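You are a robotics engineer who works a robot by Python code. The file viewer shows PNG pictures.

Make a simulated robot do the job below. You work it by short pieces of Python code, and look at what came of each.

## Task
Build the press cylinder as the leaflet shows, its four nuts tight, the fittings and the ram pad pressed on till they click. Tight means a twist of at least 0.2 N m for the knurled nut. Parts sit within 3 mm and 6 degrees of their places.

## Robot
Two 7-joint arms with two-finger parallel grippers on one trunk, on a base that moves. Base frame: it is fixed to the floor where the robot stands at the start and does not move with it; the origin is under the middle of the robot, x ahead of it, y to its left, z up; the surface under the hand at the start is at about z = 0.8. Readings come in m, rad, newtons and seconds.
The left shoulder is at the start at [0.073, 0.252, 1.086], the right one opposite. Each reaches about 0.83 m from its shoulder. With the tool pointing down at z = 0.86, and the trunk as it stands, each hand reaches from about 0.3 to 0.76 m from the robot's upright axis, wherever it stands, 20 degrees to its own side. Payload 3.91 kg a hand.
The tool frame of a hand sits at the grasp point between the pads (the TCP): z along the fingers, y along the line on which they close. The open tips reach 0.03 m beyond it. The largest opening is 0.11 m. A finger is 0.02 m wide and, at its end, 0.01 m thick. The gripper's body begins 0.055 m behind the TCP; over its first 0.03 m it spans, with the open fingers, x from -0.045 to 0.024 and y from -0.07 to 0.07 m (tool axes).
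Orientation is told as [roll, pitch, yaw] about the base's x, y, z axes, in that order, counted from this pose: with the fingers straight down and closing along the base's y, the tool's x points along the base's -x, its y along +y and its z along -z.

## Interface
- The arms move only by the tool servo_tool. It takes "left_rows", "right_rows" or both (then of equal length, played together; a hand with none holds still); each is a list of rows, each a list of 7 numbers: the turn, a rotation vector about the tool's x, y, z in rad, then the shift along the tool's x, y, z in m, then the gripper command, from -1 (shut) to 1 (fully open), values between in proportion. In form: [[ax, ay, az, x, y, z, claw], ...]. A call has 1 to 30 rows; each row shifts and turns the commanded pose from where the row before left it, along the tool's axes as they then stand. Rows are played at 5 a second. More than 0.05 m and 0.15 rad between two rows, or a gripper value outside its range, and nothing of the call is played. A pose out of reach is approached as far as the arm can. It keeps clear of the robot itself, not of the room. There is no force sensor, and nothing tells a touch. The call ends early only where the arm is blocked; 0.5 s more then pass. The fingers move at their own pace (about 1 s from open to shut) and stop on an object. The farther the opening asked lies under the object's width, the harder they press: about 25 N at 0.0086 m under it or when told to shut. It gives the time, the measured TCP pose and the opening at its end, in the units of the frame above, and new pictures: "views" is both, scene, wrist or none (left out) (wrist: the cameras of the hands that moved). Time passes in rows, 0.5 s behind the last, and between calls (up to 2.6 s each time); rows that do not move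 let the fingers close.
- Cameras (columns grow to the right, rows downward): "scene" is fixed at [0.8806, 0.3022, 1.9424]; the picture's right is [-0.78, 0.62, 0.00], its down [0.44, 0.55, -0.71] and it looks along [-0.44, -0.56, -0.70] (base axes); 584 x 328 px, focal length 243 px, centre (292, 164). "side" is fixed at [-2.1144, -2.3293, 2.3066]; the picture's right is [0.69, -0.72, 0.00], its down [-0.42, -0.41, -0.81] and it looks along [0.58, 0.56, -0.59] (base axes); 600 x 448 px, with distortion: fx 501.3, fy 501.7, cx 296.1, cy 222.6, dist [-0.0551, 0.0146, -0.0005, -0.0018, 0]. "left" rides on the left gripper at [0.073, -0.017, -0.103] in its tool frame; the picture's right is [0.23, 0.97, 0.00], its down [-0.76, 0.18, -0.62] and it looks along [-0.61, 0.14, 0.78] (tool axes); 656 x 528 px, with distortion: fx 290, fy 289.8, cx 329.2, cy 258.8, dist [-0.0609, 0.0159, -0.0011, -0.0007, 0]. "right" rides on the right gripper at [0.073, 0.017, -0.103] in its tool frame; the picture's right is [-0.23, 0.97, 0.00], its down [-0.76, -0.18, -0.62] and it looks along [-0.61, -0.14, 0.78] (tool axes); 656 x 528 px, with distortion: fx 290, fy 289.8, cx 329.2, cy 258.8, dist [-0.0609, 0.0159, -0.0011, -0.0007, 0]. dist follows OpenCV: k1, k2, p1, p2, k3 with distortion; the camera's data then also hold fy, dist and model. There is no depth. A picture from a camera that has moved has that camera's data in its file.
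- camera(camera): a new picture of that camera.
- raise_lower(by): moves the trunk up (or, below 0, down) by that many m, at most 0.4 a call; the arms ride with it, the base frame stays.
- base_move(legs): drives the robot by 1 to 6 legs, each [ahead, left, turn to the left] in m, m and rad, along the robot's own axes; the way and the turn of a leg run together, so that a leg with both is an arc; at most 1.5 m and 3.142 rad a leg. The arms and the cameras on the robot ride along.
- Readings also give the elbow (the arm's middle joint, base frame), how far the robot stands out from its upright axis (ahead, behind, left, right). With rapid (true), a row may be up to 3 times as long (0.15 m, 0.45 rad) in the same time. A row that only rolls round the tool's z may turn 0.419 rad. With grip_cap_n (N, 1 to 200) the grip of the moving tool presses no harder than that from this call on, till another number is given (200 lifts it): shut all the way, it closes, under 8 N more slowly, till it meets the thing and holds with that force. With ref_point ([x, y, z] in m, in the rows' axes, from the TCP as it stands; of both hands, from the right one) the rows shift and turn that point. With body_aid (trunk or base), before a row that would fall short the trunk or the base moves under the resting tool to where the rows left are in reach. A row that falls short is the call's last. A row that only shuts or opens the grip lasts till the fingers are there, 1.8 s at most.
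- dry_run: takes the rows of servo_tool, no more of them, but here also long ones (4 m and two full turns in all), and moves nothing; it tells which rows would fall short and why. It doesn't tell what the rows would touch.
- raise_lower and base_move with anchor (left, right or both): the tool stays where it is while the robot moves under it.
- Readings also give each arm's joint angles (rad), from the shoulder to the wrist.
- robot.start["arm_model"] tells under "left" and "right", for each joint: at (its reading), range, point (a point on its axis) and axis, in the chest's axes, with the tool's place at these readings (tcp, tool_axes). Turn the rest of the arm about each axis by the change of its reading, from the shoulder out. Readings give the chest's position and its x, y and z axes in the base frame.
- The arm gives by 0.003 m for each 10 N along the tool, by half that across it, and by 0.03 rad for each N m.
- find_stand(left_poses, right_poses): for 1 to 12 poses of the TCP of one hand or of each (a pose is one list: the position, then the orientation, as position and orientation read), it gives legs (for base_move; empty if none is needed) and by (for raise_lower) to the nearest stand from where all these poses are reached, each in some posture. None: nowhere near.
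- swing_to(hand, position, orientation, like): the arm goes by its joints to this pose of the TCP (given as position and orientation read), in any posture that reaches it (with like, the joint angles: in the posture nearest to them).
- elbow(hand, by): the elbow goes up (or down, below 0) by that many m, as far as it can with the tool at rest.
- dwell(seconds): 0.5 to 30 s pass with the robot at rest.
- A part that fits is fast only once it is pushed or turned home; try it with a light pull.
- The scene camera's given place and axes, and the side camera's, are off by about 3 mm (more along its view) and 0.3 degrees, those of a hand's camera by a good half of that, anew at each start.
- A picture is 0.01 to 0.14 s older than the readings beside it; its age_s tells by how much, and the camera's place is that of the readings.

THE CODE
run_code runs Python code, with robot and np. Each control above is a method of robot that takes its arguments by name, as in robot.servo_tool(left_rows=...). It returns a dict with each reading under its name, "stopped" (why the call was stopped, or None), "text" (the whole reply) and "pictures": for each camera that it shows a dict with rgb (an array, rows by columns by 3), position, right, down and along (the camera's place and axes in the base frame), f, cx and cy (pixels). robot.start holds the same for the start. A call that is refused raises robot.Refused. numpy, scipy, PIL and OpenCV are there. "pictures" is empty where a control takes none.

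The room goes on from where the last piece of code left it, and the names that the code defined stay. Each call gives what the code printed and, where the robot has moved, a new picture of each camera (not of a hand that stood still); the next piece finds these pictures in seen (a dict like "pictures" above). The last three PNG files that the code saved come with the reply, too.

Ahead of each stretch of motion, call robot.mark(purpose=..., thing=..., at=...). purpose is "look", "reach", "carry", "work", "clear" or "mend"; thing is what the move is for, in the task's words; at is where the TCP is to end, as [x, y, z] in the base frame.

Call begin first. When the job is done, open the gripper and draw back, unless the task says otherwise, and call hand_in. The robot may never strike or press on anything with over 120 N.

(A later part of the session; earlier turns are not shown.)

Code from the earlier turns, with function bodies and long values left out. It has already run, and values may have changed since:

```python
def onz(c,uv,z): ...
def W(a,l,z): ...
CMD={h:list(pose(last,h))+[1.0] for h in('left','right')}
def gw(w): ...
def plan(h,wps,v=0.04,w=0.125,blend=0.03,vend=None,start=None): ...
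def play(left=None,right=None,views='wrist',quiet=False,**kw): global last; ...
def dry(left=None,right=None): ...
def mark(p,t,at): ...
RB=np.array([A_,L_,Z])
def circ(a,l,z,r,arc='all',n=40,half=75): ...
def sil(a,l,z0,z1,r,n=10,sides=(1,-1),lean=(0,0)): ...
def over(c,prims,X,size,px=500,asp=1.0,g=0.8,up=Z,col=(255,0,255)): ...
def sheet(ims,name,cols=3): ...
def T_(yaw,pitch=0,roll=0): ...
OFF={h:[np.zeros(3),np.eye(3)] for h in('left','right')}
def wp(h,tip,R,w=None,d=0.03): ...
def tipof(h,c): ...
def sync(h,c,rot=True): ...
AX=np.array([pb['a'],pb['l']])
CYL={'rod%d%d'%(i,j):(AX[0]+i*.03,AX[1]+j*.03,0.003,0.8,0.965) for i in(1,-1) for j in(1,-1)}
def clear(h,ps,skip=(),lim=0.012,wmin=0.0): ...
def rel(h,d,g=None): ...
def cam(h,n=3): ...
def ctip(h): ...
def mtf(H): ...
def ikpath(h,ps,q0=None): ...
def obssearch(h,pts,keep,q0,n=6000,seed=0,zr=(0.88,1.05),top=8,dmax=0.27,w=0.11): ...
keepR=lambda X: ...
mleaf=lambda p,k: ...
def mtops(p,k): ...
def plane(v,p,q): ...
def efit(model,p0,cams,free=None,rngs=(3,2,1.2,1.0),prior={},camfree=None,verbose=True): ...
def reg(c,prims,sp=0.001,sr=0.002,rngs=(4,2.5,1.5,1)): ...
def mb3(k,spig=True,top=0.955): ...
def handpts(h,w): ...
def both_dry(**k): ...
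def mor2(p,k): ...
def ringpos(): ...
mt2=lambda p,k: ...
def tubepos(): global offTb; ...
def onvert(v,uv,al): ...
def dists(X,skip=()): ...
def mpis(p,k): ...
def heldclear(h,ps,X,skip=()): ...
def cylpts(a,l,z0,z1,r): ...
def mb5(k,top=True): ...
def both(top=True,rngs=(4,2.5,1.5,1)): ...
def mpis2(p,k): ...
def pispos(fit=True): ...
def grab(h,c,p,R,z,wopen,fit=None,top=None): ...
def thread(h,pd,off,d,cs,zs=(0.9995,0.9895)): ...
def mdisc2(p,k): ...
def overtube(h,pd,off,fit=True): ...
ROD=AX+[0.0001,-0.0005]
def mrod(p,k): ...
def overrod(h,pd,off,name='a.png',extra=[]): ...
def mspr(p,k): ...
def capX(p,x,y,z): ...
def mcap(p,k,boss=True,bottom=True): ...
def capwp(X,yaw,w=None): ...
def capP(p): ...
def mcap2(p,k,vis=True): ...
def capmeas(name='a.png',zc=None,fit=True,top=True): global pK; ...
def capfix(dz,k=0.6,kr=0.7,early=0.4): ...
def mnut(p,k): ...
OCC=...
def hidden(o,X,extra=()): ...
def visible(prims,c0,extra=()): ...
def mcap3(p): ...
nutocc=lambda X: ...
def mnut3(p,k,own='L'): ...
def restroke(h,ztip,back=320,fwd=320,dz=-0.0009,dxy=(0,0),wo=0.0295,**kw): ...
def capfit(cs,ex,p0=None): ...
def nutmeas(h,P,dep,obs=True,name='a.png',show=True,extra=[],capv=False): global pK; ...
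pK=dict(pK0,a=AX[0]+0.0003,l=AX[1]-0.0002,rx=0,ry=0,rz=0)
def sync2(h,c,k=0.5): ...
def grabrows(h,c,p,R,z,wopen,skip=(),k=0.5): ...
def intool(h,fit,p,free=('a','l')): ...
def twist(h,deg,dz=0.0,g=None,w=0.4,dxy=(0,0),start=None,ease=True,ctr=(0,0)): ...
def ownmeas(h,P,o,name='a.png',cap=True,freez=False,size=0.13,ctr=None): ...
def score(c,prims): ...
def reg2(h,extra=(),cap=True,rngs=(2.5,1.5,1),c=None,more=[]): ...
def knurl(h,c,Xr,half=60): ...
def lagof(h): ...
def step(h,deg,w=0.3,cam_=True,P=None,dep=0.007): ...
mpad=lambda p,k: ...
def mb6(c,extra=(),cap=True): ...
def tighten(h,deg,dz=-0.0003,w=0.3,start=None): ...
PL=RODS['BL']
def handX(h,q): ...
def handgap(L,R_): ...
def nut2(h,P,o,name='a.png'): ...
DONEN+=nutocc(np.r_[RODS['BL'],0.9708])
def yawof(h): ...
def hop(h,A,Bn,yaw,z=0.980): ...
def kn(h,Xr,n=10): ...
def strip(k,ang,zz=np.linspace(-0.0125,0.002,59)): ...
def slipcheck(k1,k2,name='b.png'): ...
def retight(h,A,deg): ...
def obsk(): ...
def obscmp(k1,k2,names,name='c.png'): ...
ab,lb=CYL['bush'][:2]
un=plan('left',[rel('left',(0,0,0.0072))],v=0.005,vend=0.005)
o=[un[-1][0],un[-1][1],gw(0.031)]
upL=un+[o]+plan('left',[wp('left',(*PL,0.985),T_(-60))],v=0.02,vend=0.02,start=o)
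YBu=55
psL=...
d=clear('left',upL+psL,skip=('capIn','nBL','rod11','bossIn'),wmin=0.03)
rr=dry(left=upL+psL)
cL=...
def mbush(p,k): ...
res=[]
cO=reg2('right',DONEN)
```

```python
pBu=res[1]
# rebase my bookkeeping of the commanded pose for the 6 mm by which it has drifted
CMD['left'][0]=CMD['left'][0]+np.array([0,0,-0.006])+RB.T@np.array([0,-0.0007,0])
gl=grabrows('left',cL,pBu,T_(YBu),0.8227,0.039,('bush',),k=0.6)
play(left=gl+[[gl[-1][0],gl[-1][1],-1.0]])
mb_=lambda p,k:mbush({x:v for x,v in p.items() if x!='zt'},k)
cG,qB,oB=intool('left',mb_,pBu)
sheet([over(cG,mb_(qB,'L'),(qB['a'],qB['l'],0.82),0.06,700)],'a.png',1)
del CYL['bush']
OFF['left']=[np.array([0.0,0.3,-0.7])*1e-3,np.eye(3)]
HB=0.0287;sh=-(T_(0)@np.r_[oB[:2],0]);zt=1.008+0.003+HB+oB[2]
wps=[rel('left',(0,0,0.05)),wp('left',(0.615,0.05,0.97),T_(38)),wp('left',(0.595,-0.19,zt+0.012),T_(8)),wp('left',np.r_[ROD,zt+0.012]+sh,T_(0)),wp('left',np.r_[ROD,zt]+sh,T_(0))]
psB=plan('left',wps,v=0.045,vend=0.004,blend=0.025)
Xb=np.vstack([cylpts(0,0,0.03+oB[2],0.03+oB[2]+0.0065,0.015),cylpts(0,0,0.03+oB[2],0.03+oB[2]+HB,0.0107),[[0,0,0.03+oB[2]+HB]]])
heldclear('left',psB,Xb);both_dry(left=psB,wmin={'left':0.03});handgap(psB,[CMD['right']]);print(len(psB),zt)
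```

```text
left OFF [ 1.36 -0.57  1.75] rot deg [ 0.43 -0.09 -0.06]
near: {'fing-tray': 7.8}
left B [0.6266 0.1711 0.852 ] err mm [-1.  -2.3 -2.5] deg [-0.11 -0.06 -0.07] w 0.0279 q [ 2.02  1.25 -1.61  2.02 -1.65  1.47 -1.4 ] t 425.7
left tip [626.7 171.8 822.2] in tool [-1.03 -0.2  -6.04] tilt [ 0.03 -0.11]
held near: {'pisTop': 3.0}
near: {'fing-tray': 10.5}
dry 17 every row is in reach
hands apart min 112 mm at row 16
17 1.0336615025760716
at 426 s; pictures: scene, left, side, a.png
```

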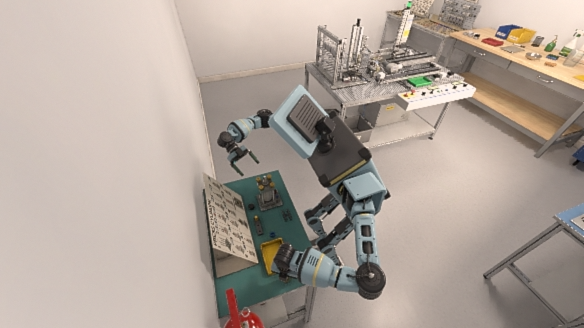

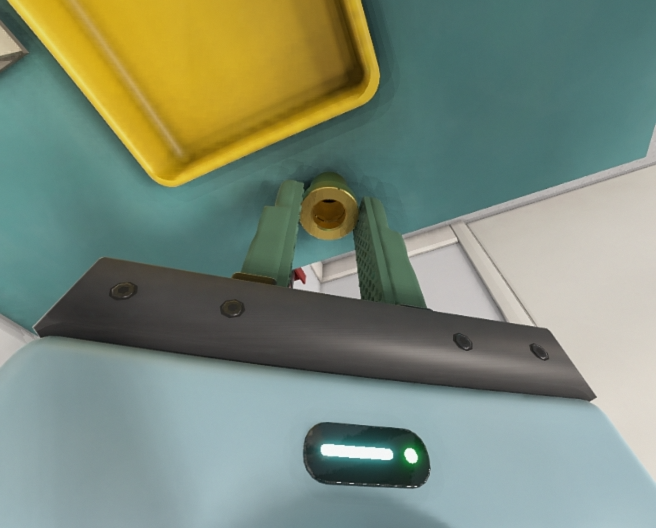

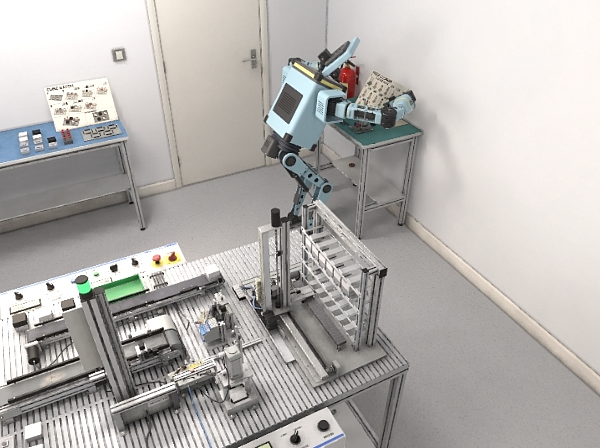

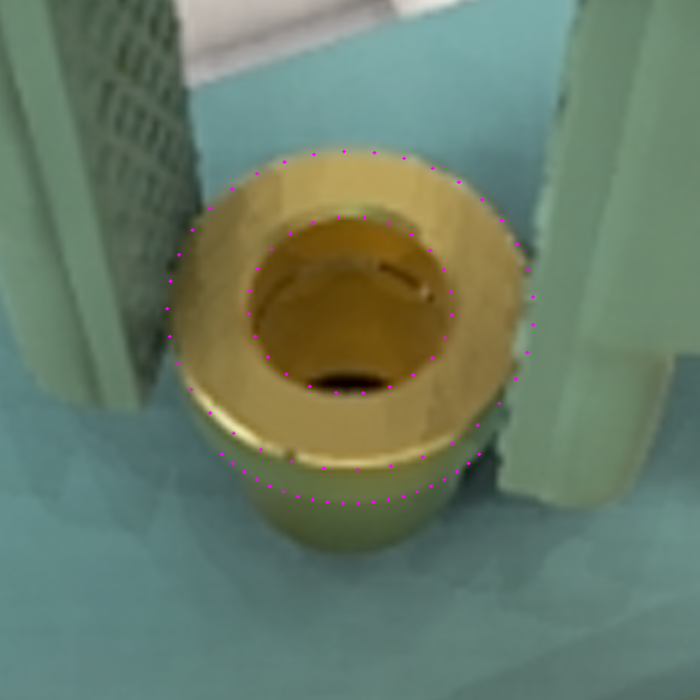

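```python
mark('carry','brass bush',W(*AX,0.9615+0.03))
play(left=psB)
def mrod2(p,k):
    if k=='R': return [sil(p['a'],p['l'],p['z0'],0.993,0.008,n=10)]+([sil(p['a'],p['l'],0.997,0.006+1.0,0.005,n=6)] if p.get('thin',1) else [])
    return [sil(p['a'],p['l'],p['z0']-0.008,0.992,0.008,n=10)]
def mbushH(p,k):
    a,l,z=p['a'],p['l'],p['z']
    if k=='L': return [circ(a,l,z,0.0149,'near',half=65),circ(a,l,z,0.0149,'far',half=65),circ(a,l,z,0.0083,n=24),circ(a,l,z-p['H'],p['rb'],'near',half=50)]
    return [sil(a,l,z-p['H']+0.002,z-0.009,p['rb'],n=12),circ(a,l,z-p['H'],p['rb'],'near',half=60)]
def bushmeas(o,free=('a','l','z'),rod=True,name='a.png',zc=None):
    global ROD,pBH
    g=np.r_[ROD,ctip('left')[2]-o[2]];ex=DONEN+[(g[0],g[1],0.016,g[2]-0.007,g[2]),(g[0],g[1],0.012,g[2]-HB,g[2])]
    cs={'L':reg2('left',ex),'R':reg2('right',ex)};t,Rt=tipof('left',cs['L']);g=t+Rt@o
    q,_=efit(mbushH,dict(pBH,a=g[0],l=g[1],z=g[2]),cs,free=list(free),rngs=(3,2,1.5,1),prior=dict(z=0.002),verbose=len(free)>3);pBH=q
    X=np.array([q[k] for k in 'alz']);o2=Rt.T@(X-t)
    print('bush-AX',np.round((X[:2]-AX)*1e3,2),'bush-ROD',np.round((X[:2]-ROD)*1e3,2),'top %.2f bottom %.2f'%(X[2]*1e3,(X[2]-q['H'])*1e3),'in tool',np.round(o2*1e3,2),'give %.1f'%((t[2]-ctip('left')[2])*1e3),'tilt',np.round(np.degrees(Rt[:2,2]),2))
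    sheet([over(cs[k],mbushH(q,k)+mb6(cs[k],ex),(AX[0],AX[1],zc or X[2]-0.035),0.12,800) for k in cs],name,2);return X,t,cs,o2
pBH=dict(H=HB,rb=0.0107)
X,t,cs,oB2=bushmeas(oB,free=('a','l','z','H','rb'))
pr,_=efit(mrod2,dict(a=ROD[0],l=ROD[1],z0=0.974),cs,free=['a','l'],rngs=(2,1.5,1));print('rod-AX',(np.array([pr['a'],pr['l']])-AX)*1e3)
```

```text
left B [ 0.5879 -0.2791  1.0636] err mm [ 0.8 -1.6  0.6] deg [-0.17 -0.11  0.04] w 0.0279 q [ 2.38 -0.01 -1.39  1.53 -1.29  1.74 -1.53] t 429.4
reg [0.9 1.5 1. ] [-1.9  2.1 -1.5] score [217, 217, 118]
reg [ 2.2 -0.2 -1.1] [0.2 0.1 0.2] score [224, 225, 225]
a=589.22(0.05) l=-277.00(0.05) z=1040.12(0.12) H=28.69(0.13) rb=10.74(0.05) | med px 0.17
bush-AX [1.16 0.49] bush-ROD [1.06 0.99] top 1040.12 bottom 1011.43 in tool [-1.31 -0.13 -5.64] give 0.8 tilt [-0.04 -0.23]
a=588.00(0.08) l=-277.97(0.05) | med px 0.12
rod-AX [-0.0686 -0.4848]
at 429 s; pictures: scene, left, side, a.png
```

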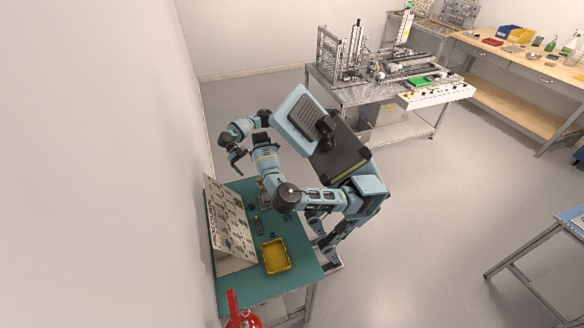

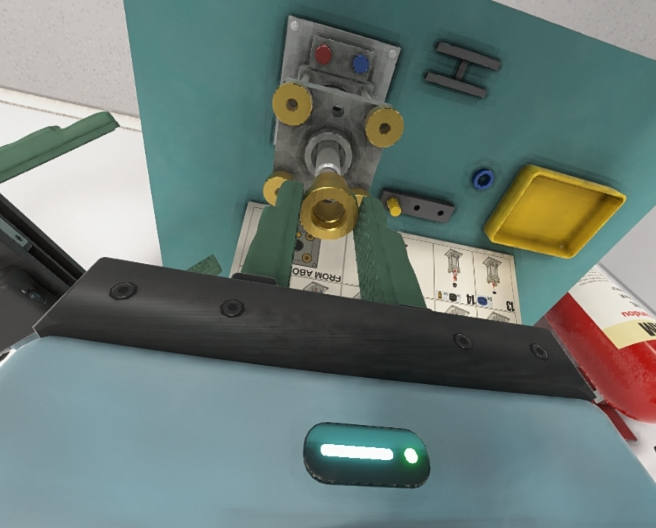

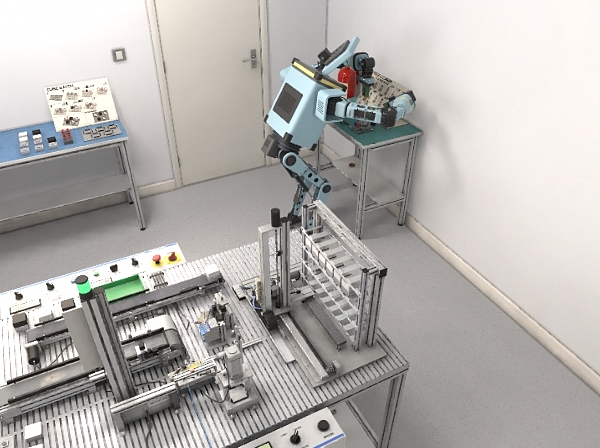

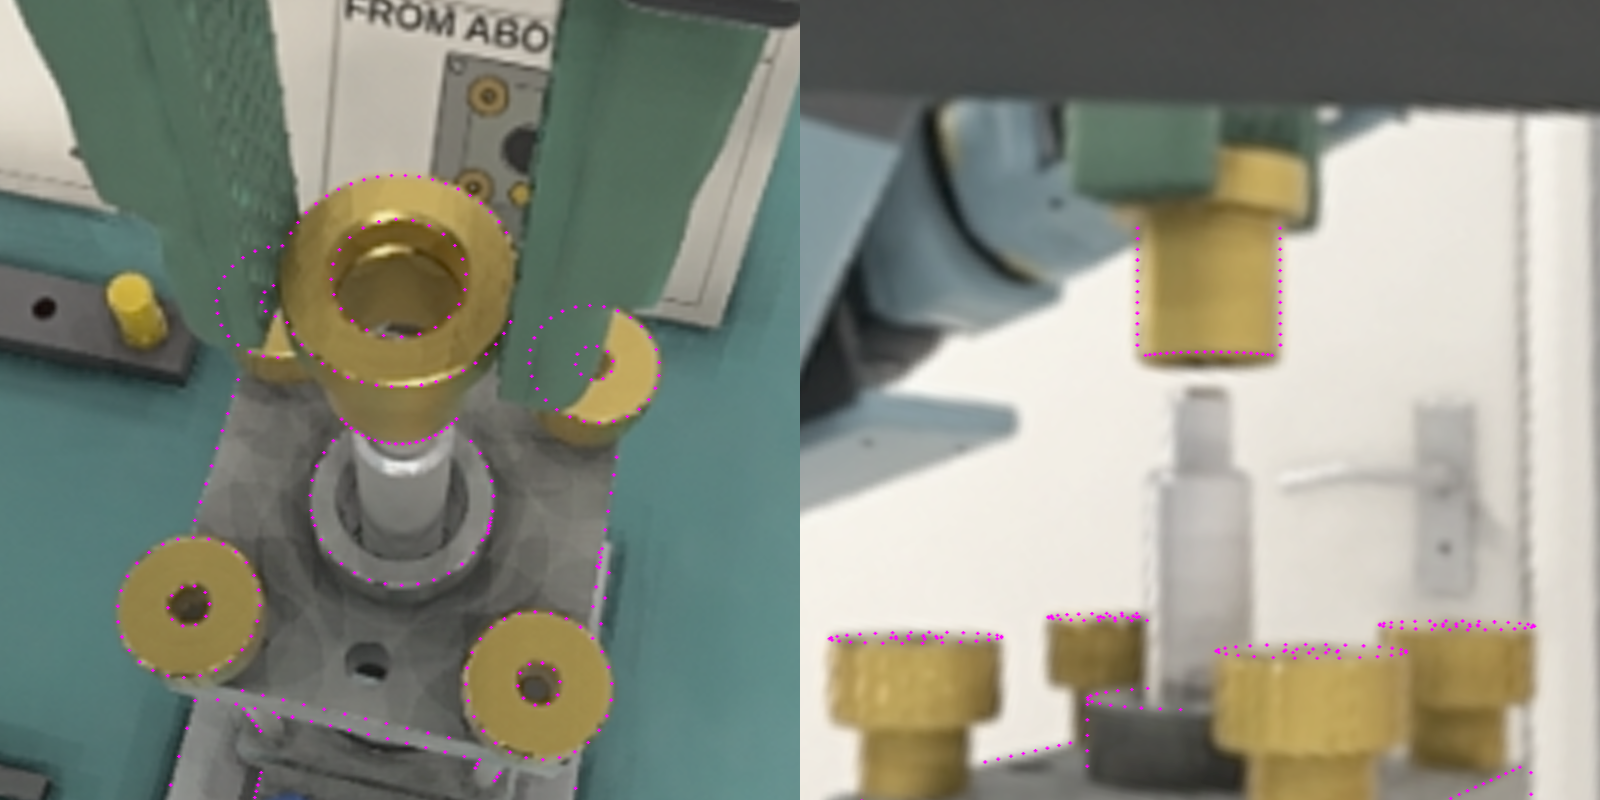

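```python
ROD=np.array([pr['a'],pr['l']])
def down(h,d,dz,k=0.65,v=0.006,early=0.3):
    return play(**{h:plan(h,[rel(h,(-k*d[0],-k*d[1],dz*early)),rel(h,(-k*d[0],-k*d[1],dz))],v=v,vend=0.002,blend=0.001)})
sync('left',cs['L'],rot=False)
down('left',X[:2]-ROD,0.9978-(X[2]-HB))
X,t,cs,oB2=bushmeas(oB2)
if np.hypot(*(X[:2]-ROD))<0.0013:
    sync('left',cs['L'],rot=False)
    down('left',X[:2]-ROD,-0.0075,k=0.55,v=0.003,early=0.2)
    X,t,cs,oB2=bushmeas(oB2)
```

```text
left tip [ 587.91 -276.89 1034.48] off mm [-0.78 -0.6  -1.52] rot deg [ 0.23 -0.04 -0.05]
left B [ 0.5864 -0.2787  1.0497] err mm [ 0.1 -0.6  0.4] deg [-0.17  0.11  0.04] w 0.0279 q [ 2.36 -0.01 -1.41  1.56 -1.31  1.72 -1.52] t 430.8
reg [-0.5  1.3  0.5] [ 0.   1.2 -0.7] score [205, 205, 204]
reg [ 2.2 -0.2 -1.1] [-0.   0.3 -0.1] score [225, 225, 225]
bush-AX [-0.16  0.6 ] bush-ROD [-0.09  1.09] top 1025.23 bottom 996.54 in tool [-1.41 -0.02 -5.48] give -1.1 tilt [ 0.07 -0.24]
left tip [ 586.51 -276.88 1019.75] off mm [-0.16 -1.24 -0.41] rot deg [ 0.24  0.07 -0.11]
left B [ 0.5864 -0.278   1.0432] err mm [0.  0.7 1.4] deg [-0.17 -0.    0.04] w 0.0279 q [ 2.35 -0.01 -1.42  1.57 -1.32  1.72 -1.52] t 431.9
reg [-0.   0.4  1.3] [-0.4  1.3 -1.2] score [203, 203, 203]
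reg [ 2.2 -0.3 -1. ] [-0.3  0.3 -0.6] score [225, 225, 225]
bush-AX [-0.6   0.47] bush-ROD [-0.53  0.95] top 1018.04 bottom 989.35 in tool [-1.66 -0.02 -4.76] give 1.0 tilt [ 0.05 -0.26]
at 432 s; pictures: scene, left, side, a.png
```

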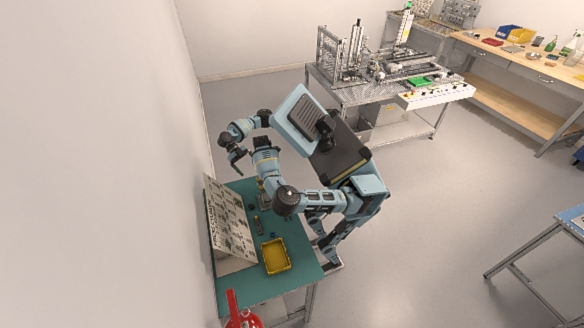

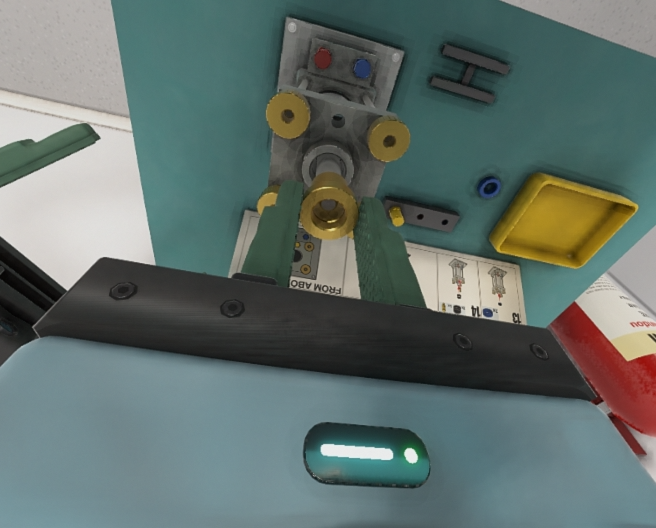

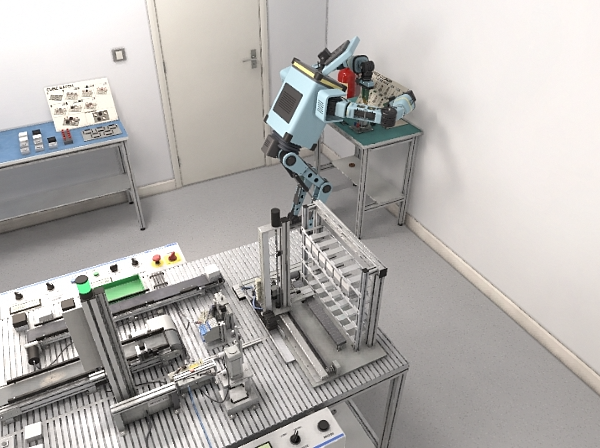

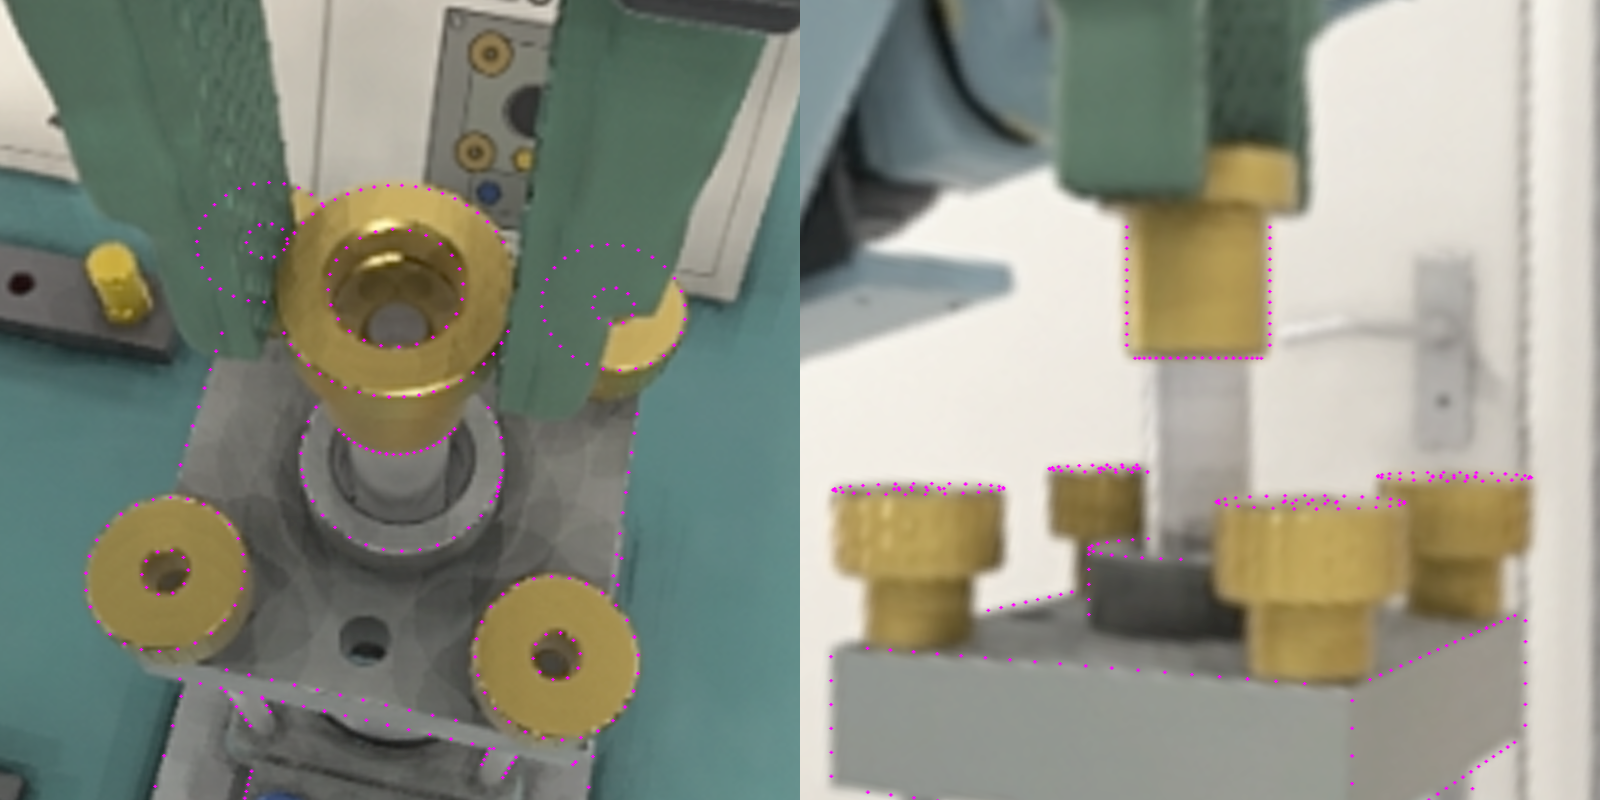

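```python
BOSS=np.array([pK['a'],pK['l']]);oB2=np.array([-1.35,-0.08,-5.5])*1e-3
sync('left',cs['L'],rot=False)
down('left',X[:2]-BOSS,0.9640-(t[2]+0.0055-HB),k=0.5,v=0.008)
X,t,cs,_=bushmeas(oB2,zc=0.97)
if np.hypot(*(X[:2]-BOSS))<0.0013 and t[2]-ctip('left')[2]<0.002:
    sync('left',cs['L'],rot=False)
    down('left',X[:2]-BOSS,-0.0075,k=0.55,v=0.003,early=0.2)
    X,t,cs,_=bushmeas(oB2,zc=0.97)
```

```text
left tip [ 585.82 -277.02 1013.27] off mm [ 0.57 -1.7  -1.43] rot deg [ 0.26  0.05 -0.05]
left B [ 0.5874 -0.2787  1.0155] err mm [ 0.5  0.3 -0.3] deg [-0.17  0.11  0.04] w 0.0279 q [ 2.31 -0.   -1.45  1.6  -1.36  1.68 -1.51] t 433.4
reg [ 0.8  0.9 -0. ] [-1.7  2.6 -2.1] score [186, 186, 186]
reg [ 2.1 -0.2 -0.9] [-0.5 -0.2 -0.5] score [223, 224, 223]
bush-AX [ 0.27 -0.07] bush-ROD [0.34 0.41] top 991.87 bottom 963.18 in tool [-1.24 -0.07 -5.91] give -1.2 tilt [-0.03 -0.22]
left tip [ 587.09 -277.51  985.97] off mm [-0.25 -1.54 -0.2 ] rot deg [ 0.22 -0.03 -0.07]
left B [ 0.5869 -0.2795  1.0075] err mm [ 0.  -0.4 -0.8] deg [-0.17  0.11  0.04] w 0.0279 q [ 2.3  -0.   -1.46  1.61 -1.37  1.67 -1.5 ] t 434.4
reg [-0.8  1.5  0.6] [-1.   0.4 -2.5] score [179, 180, 179]
reg [ 2.3 -0.3 -1.1] [0.2 0.4 0.1] score [220, 220, 220]
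bush-AX [ 0.1  -0.53] bush-ROD [ 0.17 -0.05] top 984.48 bottom 955.78 in tool [-1.41  0.16 -5.21] give 0.8 tilt [-0.03 -0.21]
at 434 s; pictures: scene, left, side, a.png
```

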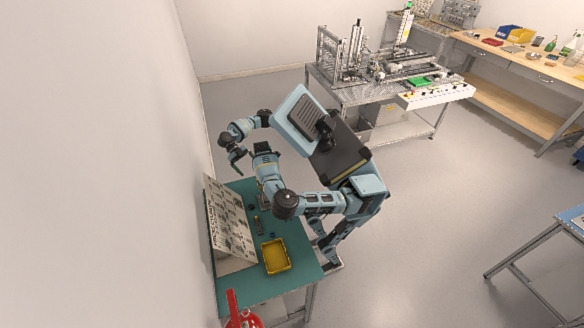

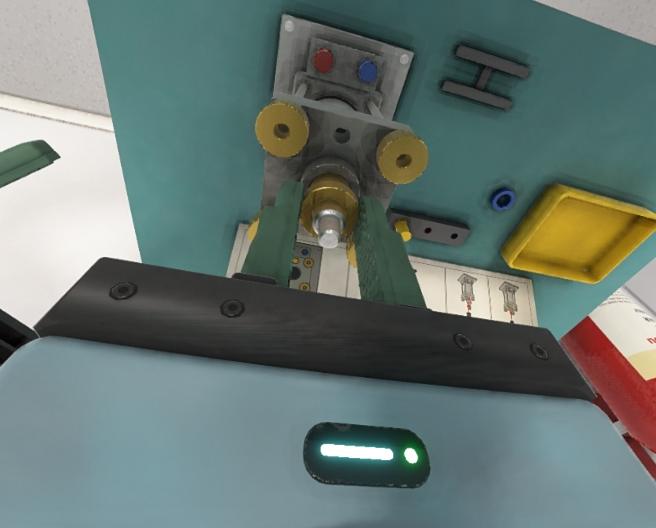

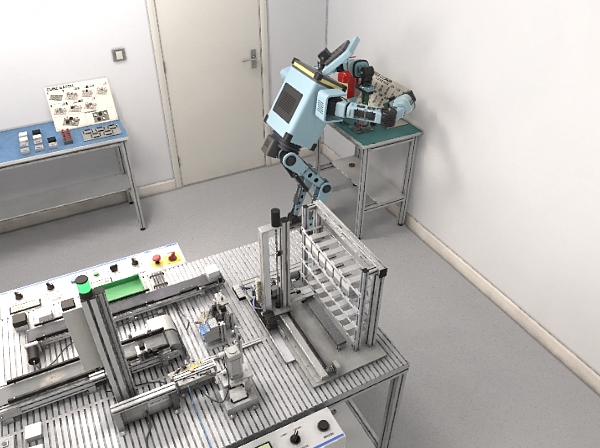

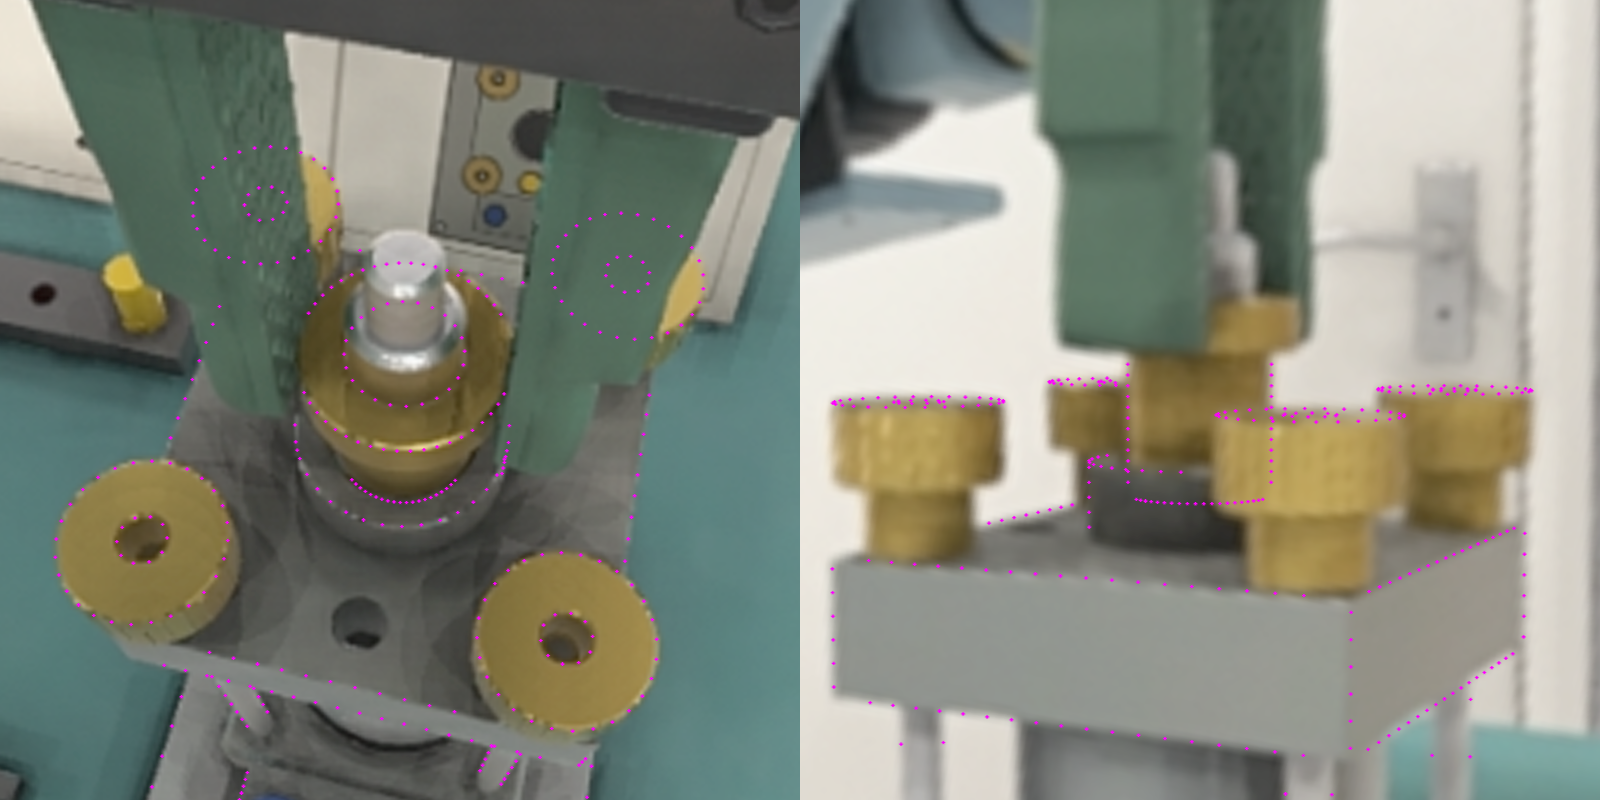

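```python
play(left=plan('left',[rel('left',(0,0.0001,-0.0175))],v=0.006,vend=0.0015))
cs={'L':reg2('left',DONEN),'R':reg2('right',DONEN)};t,Rt=tipof('left',cs['L']);print('tip',np.round((t-np.r_[AX,0])*1e3,2),'give %.1f'%((t[2]-ctip('left')[2])*1e3))
fl=lambda z:[circ(*BOSS,z,0.015),circ(*BOSS,0.961,0.015,'near')]
sheet([over(cs[k],fl(0.968),(AX[0],AX[1],0.965),0.09,800) for k in cs],'a.png',2)
```

```text
left B [ 0.5867 -0.279   0.9914] err mm [-0.1 -0.   0.6] deg [-0.23  0.11  0.04] w 0.0279 q [ 2.27 -0.   -1.48  1.62 -1.39  1.65 -1.5 ] t 435.9
reg [-0.4  0.7  0.7] [-1.8 -0.4 -1.4] score [177, 178, 177]
reg [ 2.6 -0.4 -1.3] [0.6 1.5 0.4] score [219, 219, 219]
tip [ -1.08  -0.42 963.09] give 2.1
at 436 s; pictures: scene, left, side, a.png
```

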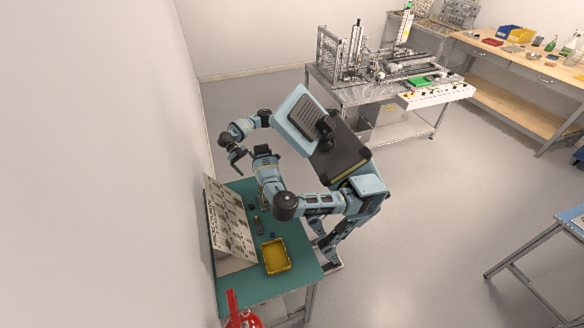

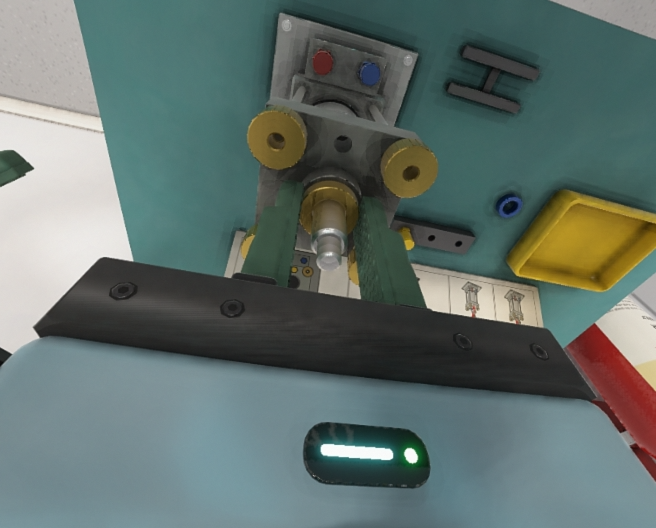

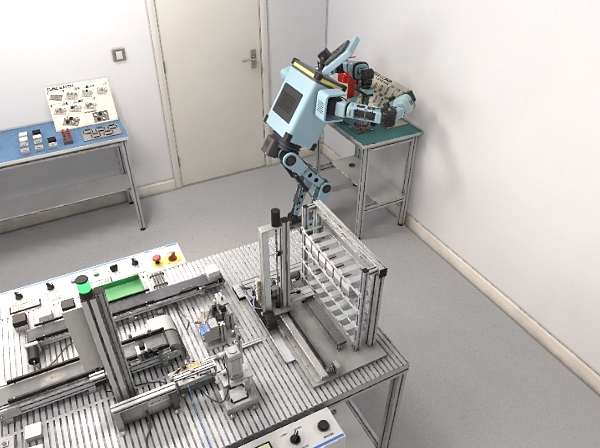

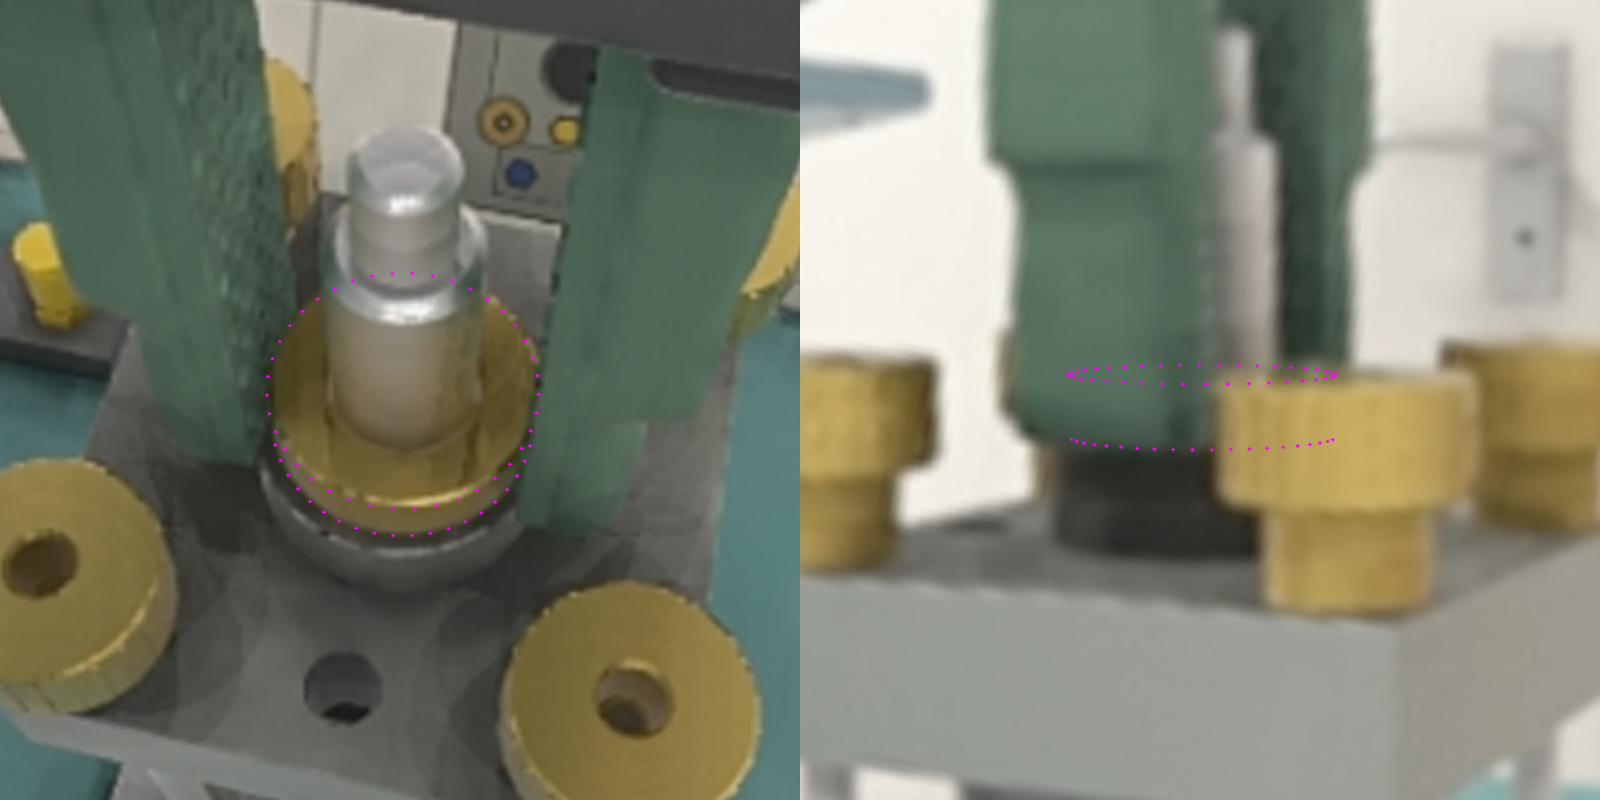

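```python
CYL['bushIn']=(*BOSS,0.015,0.96,0.969);OCC.append((*BOSS,0.0147,0.961,0.9685))
mring=lambda p,k:[circ(p['a'],p['l'],p['z'],p['ro'],'far',half=80),circ(p['a'],p['l'],0.7995,p['ro'],'near',half=60)]
pq,_=efit(mring,dict(a=0.618,l=-0.0635,z=0.8085,ro=0.014),{'L':cs['L']},free=['a','l'],rngs=(4,3,2,1));ar,lr=pq['a'],pq['l']
o=[CMD['left'][0]+[0,0,0.0015],CMD['left'][1],gw(0.037)]
upL=[o]+plan('left',[wp('left',(AX[0]-0.001,AX[1],1.024),T_(0))],v=0.03,vend=0.03,start=o)
psL=plan('left',[wp('left',(0.594,-0.21,1.024),T_(0)),wp('left',(ar,lr-0.025,0.91),T_(0),0.042),wp('left',(ar,lr,0.865),T_(0)),wp('left',(ar,lr,0.833),T_(0))],v=0.045,start=upL[-1])
d=clear('left',upL+psL,skip=('bushIn','bossIn'),wmin=0.036);rr=dry(left=upL+psL)
if 'every row is in reach' in rr and d>0.002:
    mark('clear','brass bush',W(*AX,1.054));play(left=upL,views='none',quiet=True)
    mark('reach','blue ring',W(ar,lr,0.8325));play(left=psL)
    cL=cam('left');print(tipof('left',cL)[0]);cO=reg2('right',DONEN)
    sheet([over(cL,[],(ar,lr,0.805),0.06,700),over(cO,fl(0.969),(AX[0],AX[1],0.975),0.09,700),over(cO,[],(ar,lr,0.805),0.06,700)],'a.png',3)
```

```text
a=618.98(0.18) l=-62.26(0.18) | med px 0.17
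near: {'fing-pisIn': 10.0, 'fing-nFL': 6.6, 'fing-nBR': 8.5, 'fing-nFR': 6.6, 'fing-nBL': 8.5, 'fing-tray': 11.3}
dry 14 every row is in reach
left B [ 0.6192 -0.0651  0.8612] err mm [ 0.5 -1.3 -1.6] deg [-0.23 -0.17  0.09] w 0.0413 q [ 2.04  0.64 -1.61  2.04 -1.66  1.52 -1.73] t 439.5
[ 0.6188 -0.0653  0.8315]
reg [ 2.3 -0.4 -1.2] [ 0.3  0.9 -0.5] score [222, 222, 222]
at 439 s; pictures: scene, left, side
```

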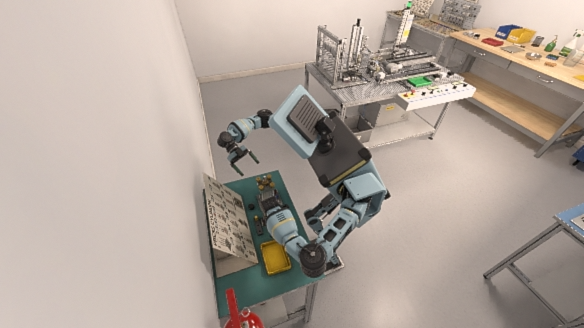

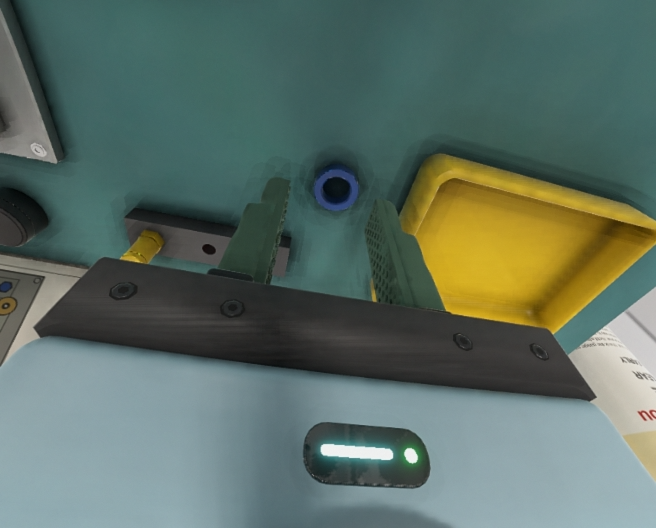

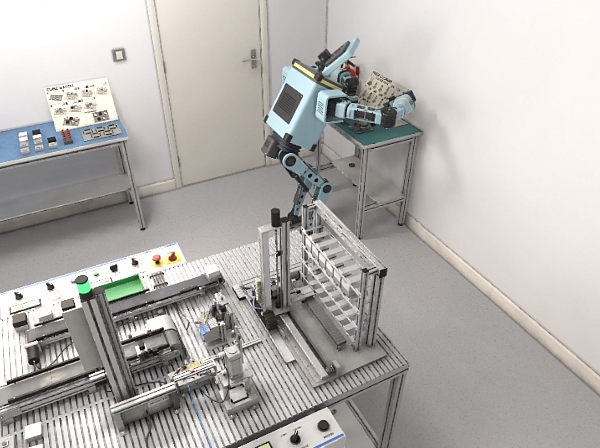

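```python
ims=[over(cL,[],(ar,lr,0.805),0.06,600),over(cO,fl(0.969),(AX[0],AX[1],0.975),0.09,600),over(cO,[],(ar,lr,0.805),0.06,600)]
sheet(ims,'d.png',3)
import os;print(os.getcwd(),sorted(os.listdir('.')))
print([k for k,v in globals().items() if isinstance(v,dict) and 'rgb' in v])
```

```text
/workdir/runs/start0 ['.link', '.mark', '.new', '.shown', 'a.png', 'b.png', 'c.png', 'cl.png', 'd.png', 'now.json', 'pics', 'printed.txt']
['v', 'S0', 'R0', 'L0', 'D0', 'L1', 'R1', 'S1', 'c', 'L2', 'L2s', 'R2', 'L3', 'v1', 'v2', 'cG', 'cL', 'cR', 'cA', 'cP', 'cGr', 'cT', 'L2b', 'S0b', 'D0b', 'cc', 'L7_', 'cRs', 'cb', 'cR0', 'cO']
at 439 s; pictures: d.png
```

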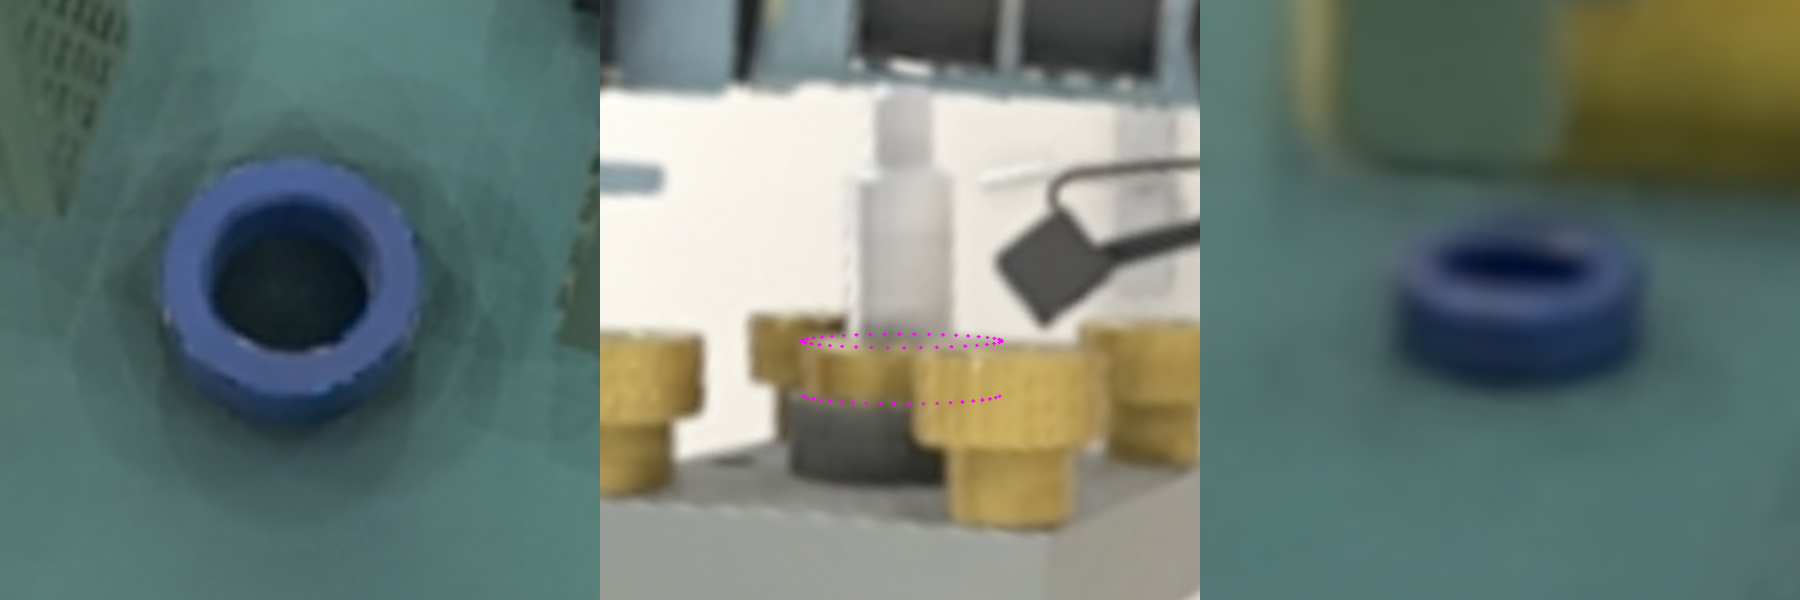

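```python
def mring(p,k):
    a,l,z=p['a'],p['l'],p['z']
    return [circ(a,l,z,p['ro'],'far',half=80),circ(a,l,z,p['ro'],'near',half=60),circ(a,l,z,p['ri'],'near',half=70),circ(a,l,p['zt'],p['ro'],'near',half=50),circ(a,l,p['zt'],p['ri'],'far',half=50)]
X0=onz(cL,(337,188),0.8075)
pRi,_=efit(mring,dict(a=X0[0],l=X0[1],z=0.8075,ro=0.013,ri=0.0083,zt=0.7995),{'L':cL},free=['a','l','z','ro','ri'],rngs=(3,2,1.5,1))
im0=over(cL,mring(pRi,'L'),(ar,lr,0.805),0.05,600)
if 0.805<pRi['z']<0.811:
    gl=grabrows('left',cL,pRi,T_(0),0.8022,0.035,(),k=0.6)
    play(left=gl+[[gl[-1][0],gl[-1][1],-1.0]])
    cG,qRi,oRi=intool('left',mring,pRi)
    sheet([im0,over(cG,mring(qRi,'L'),(qRi['a'],qRi['l'],0.805),0.05,600)],'a.png',2)
```

```text
a=620.25(0.14) l=-60.89(0.06) z=808.34(0.34) ro=12.71(0.05) ri=8.64(0.05) | med px 0.14
left OFF [0.26 0.91 0.63] rot deg [ 0.1   0.28 -0.12]
near: {'fing-tray': 6.3, 'fing-table': 2.7}
left B [ 0.6207 -0.0618  0.8309] err mm [ 0.2 -1.9 -1.9] deg [-0.23  0.11  0.15] w 0.0247 q [ 2.    0.64 -1.66  2.02 -1.71  1.47 -1.74] t 441.3
left tip [620.3 -62.2 800.8] in tool [ 0.02 -0.23 -7.48] tilt [ 0.01 -0.21]
at 441 s; pictures: scene, left, side, a.png
```

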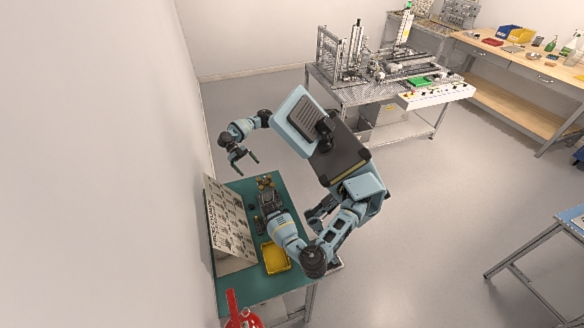

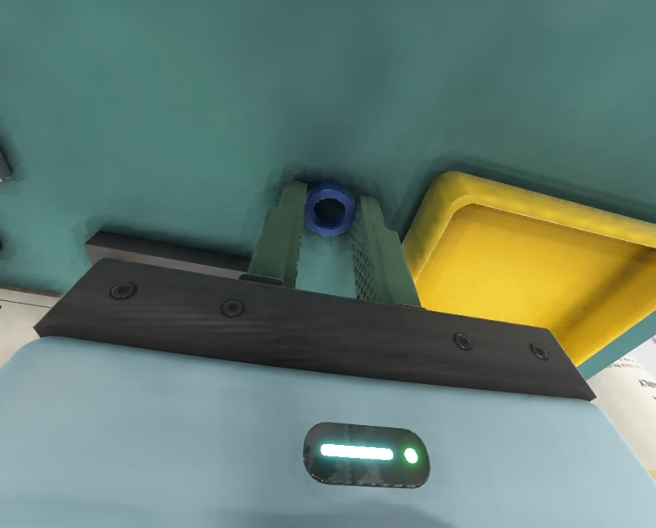

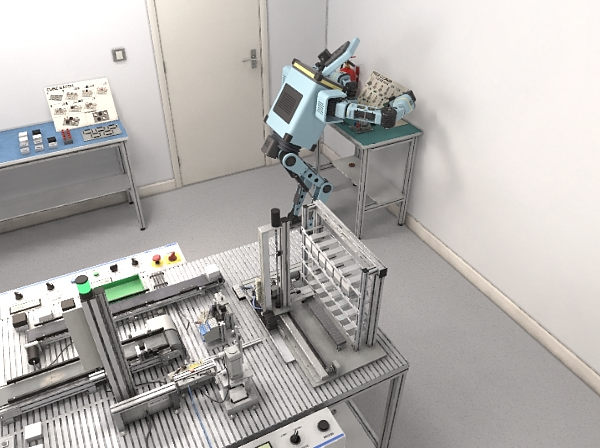

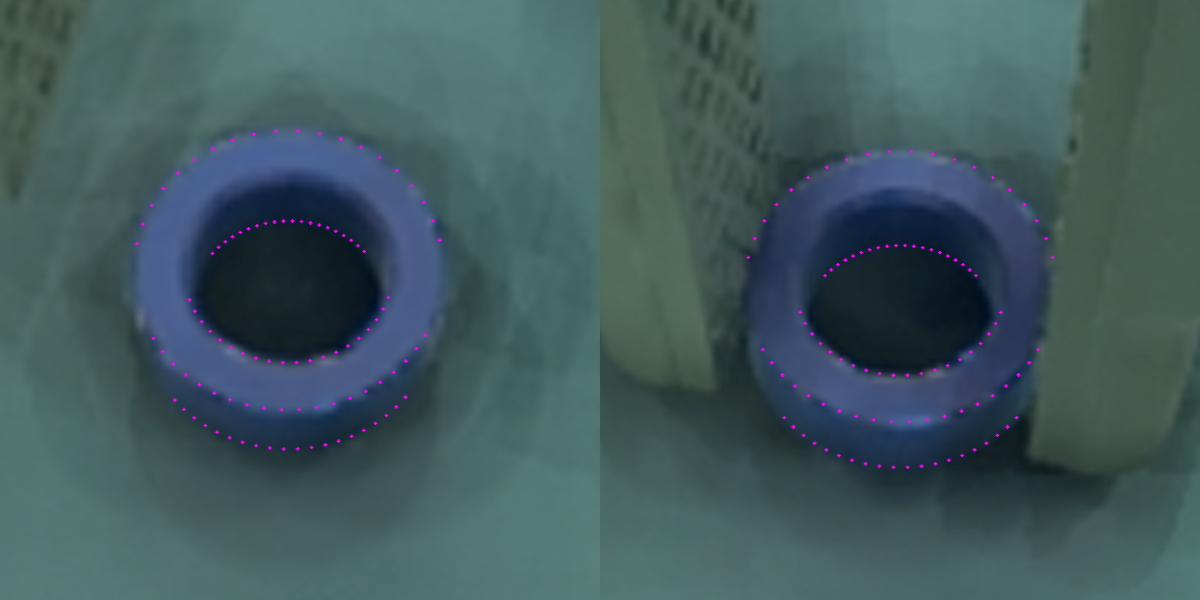

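```python
OFF['left']=[np.array([-0.3,-0.9,-0.8])*1e-3,np.eye(3)]
HR=0.0085;sh=-(T_(0)@np.r_[oRi[:2],0]);zt=1.0128
wps=[rel('left',(0,0,0.05)),wp('left',(0.607,-0.125,0.96),T_(0)),wp('left',(0.594,-0.215,zt+0.012),T_(0)),wp('left',np.r_[ROD,zt+0.012]+sh,T_(0)),wp('left',np.r_[ROD,zt]+sh,T_(0))]
ps=plan('left',wps,v=0.042,vend=0.004,blend=0.025)
heldclear('left',ps,cylpts(0,0,0.0225,0.0315,0.013))
mark('carry','blue ring',W(*AX,0.970+0.03))
def mringH(p,k):
    a,l,z=p['a'],p['l'],p['z']
    if k=='L': return [circ(a,l,z,0.0127,'far',half=70),circ(a,l,z,0.0127,'near',half=60),circ(a,l,z,0.0086,'near',half=70),circ(a,l,z-HR,0.0128,'near',half=50)]
    return [circ(a,l,z,0.0127,(-20,20),n=16),circ(a,l,z-HR,0.0127,(-20,20),n=16),sil(a,l,z-HR+0.001,z-0.001,0.0129,n=6,sides=(1,))]
def ringmeas(o,name='a.png'):
    g=np.r_[ROD,ctip('left')[2]-o[2]];ex=DONEN+[(g[0],g[1],0.014,g[2]-HR,g[2])]
    cs={'L':reg2('left',ex),'R':reg2('right',ex)};t,Rt=tipof('left',cs['L']);g=t+Rt@o
    q,_=efit(mringH,dict(a=g[0],l=g[1],z=g[2]),cs,rngs=(2.5,1.5,1),prior=dict(z=0.001),verbose=False)
    X=np.array([q[k] for k in 'alz']);o2=Rt.T@(X-t)
    pr,_=efit(mrod2,dict(a=ROD[0],l=ROD[1],z0=0.978,thin=0),cs,free=['a','l'],rngs=(1.5,1),verbose=False)
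    print('ring-ROD',np.round((X[:2]-ROD)*1e3,2),'via tip',np.round((g[:2]-ROD)*1e3,2),'rod now',np.round((np.array([pr['a'],pr['l']])-ROD)*1e3,2),'top %.2f bottom %.2f'%(X[2]*1e3,(X[2]-HR)*1e3),'in tool',np.round(o2*1e3,2),'give %.1f'%((t[2]-ctip('left')[2])*1e3))
    sheet([over(cs[k],mringH(q,k)+mrod2(pr,k),(AX[0],AX[1],0.99),0.09,800) for k in cs],name,2);return X,t,cs,np.array([pr['a'],pr['l']])
if both_dry(left=ps,wmin={'left':0.026}):
    play(left=ps);X,t,cs,rodn=ringmeas(oRi)
```

```text
held near: {'pisTop': 8.4}
near: {'fing-pisTop': 9.2, 'fing-tray': 11.1, 'fing-table': 10.0}
dry 13 every row is in reach
left B [ 0.5873 -0.2781  1.0418] err mm [-0.4  0.5 -0.2] deg [-0.17 -0.11 -0.02] w 0.0247 q [ 2.35 -0.01 -1.42  1.57 -1.32  1.72 -1.52] t 444.4
reg [-0.2  0.5  0.5] [-0.2  1.  -3. ] score [193, 193, 193]
reg [ 2.3 -0.5 -1.3] [ 0.9  1.4 -0.6] score [227, 227, 227]
ring-ROD [-1.2   0.55] via tip [-1.76  0.28] rod now [ 0.18 -0.09] top 1018.41 bottom 1009.91 in tool [-0.54  0.04 -6.05] give -0.4
at 444 s; pictures: scene, left, side, a.png
```

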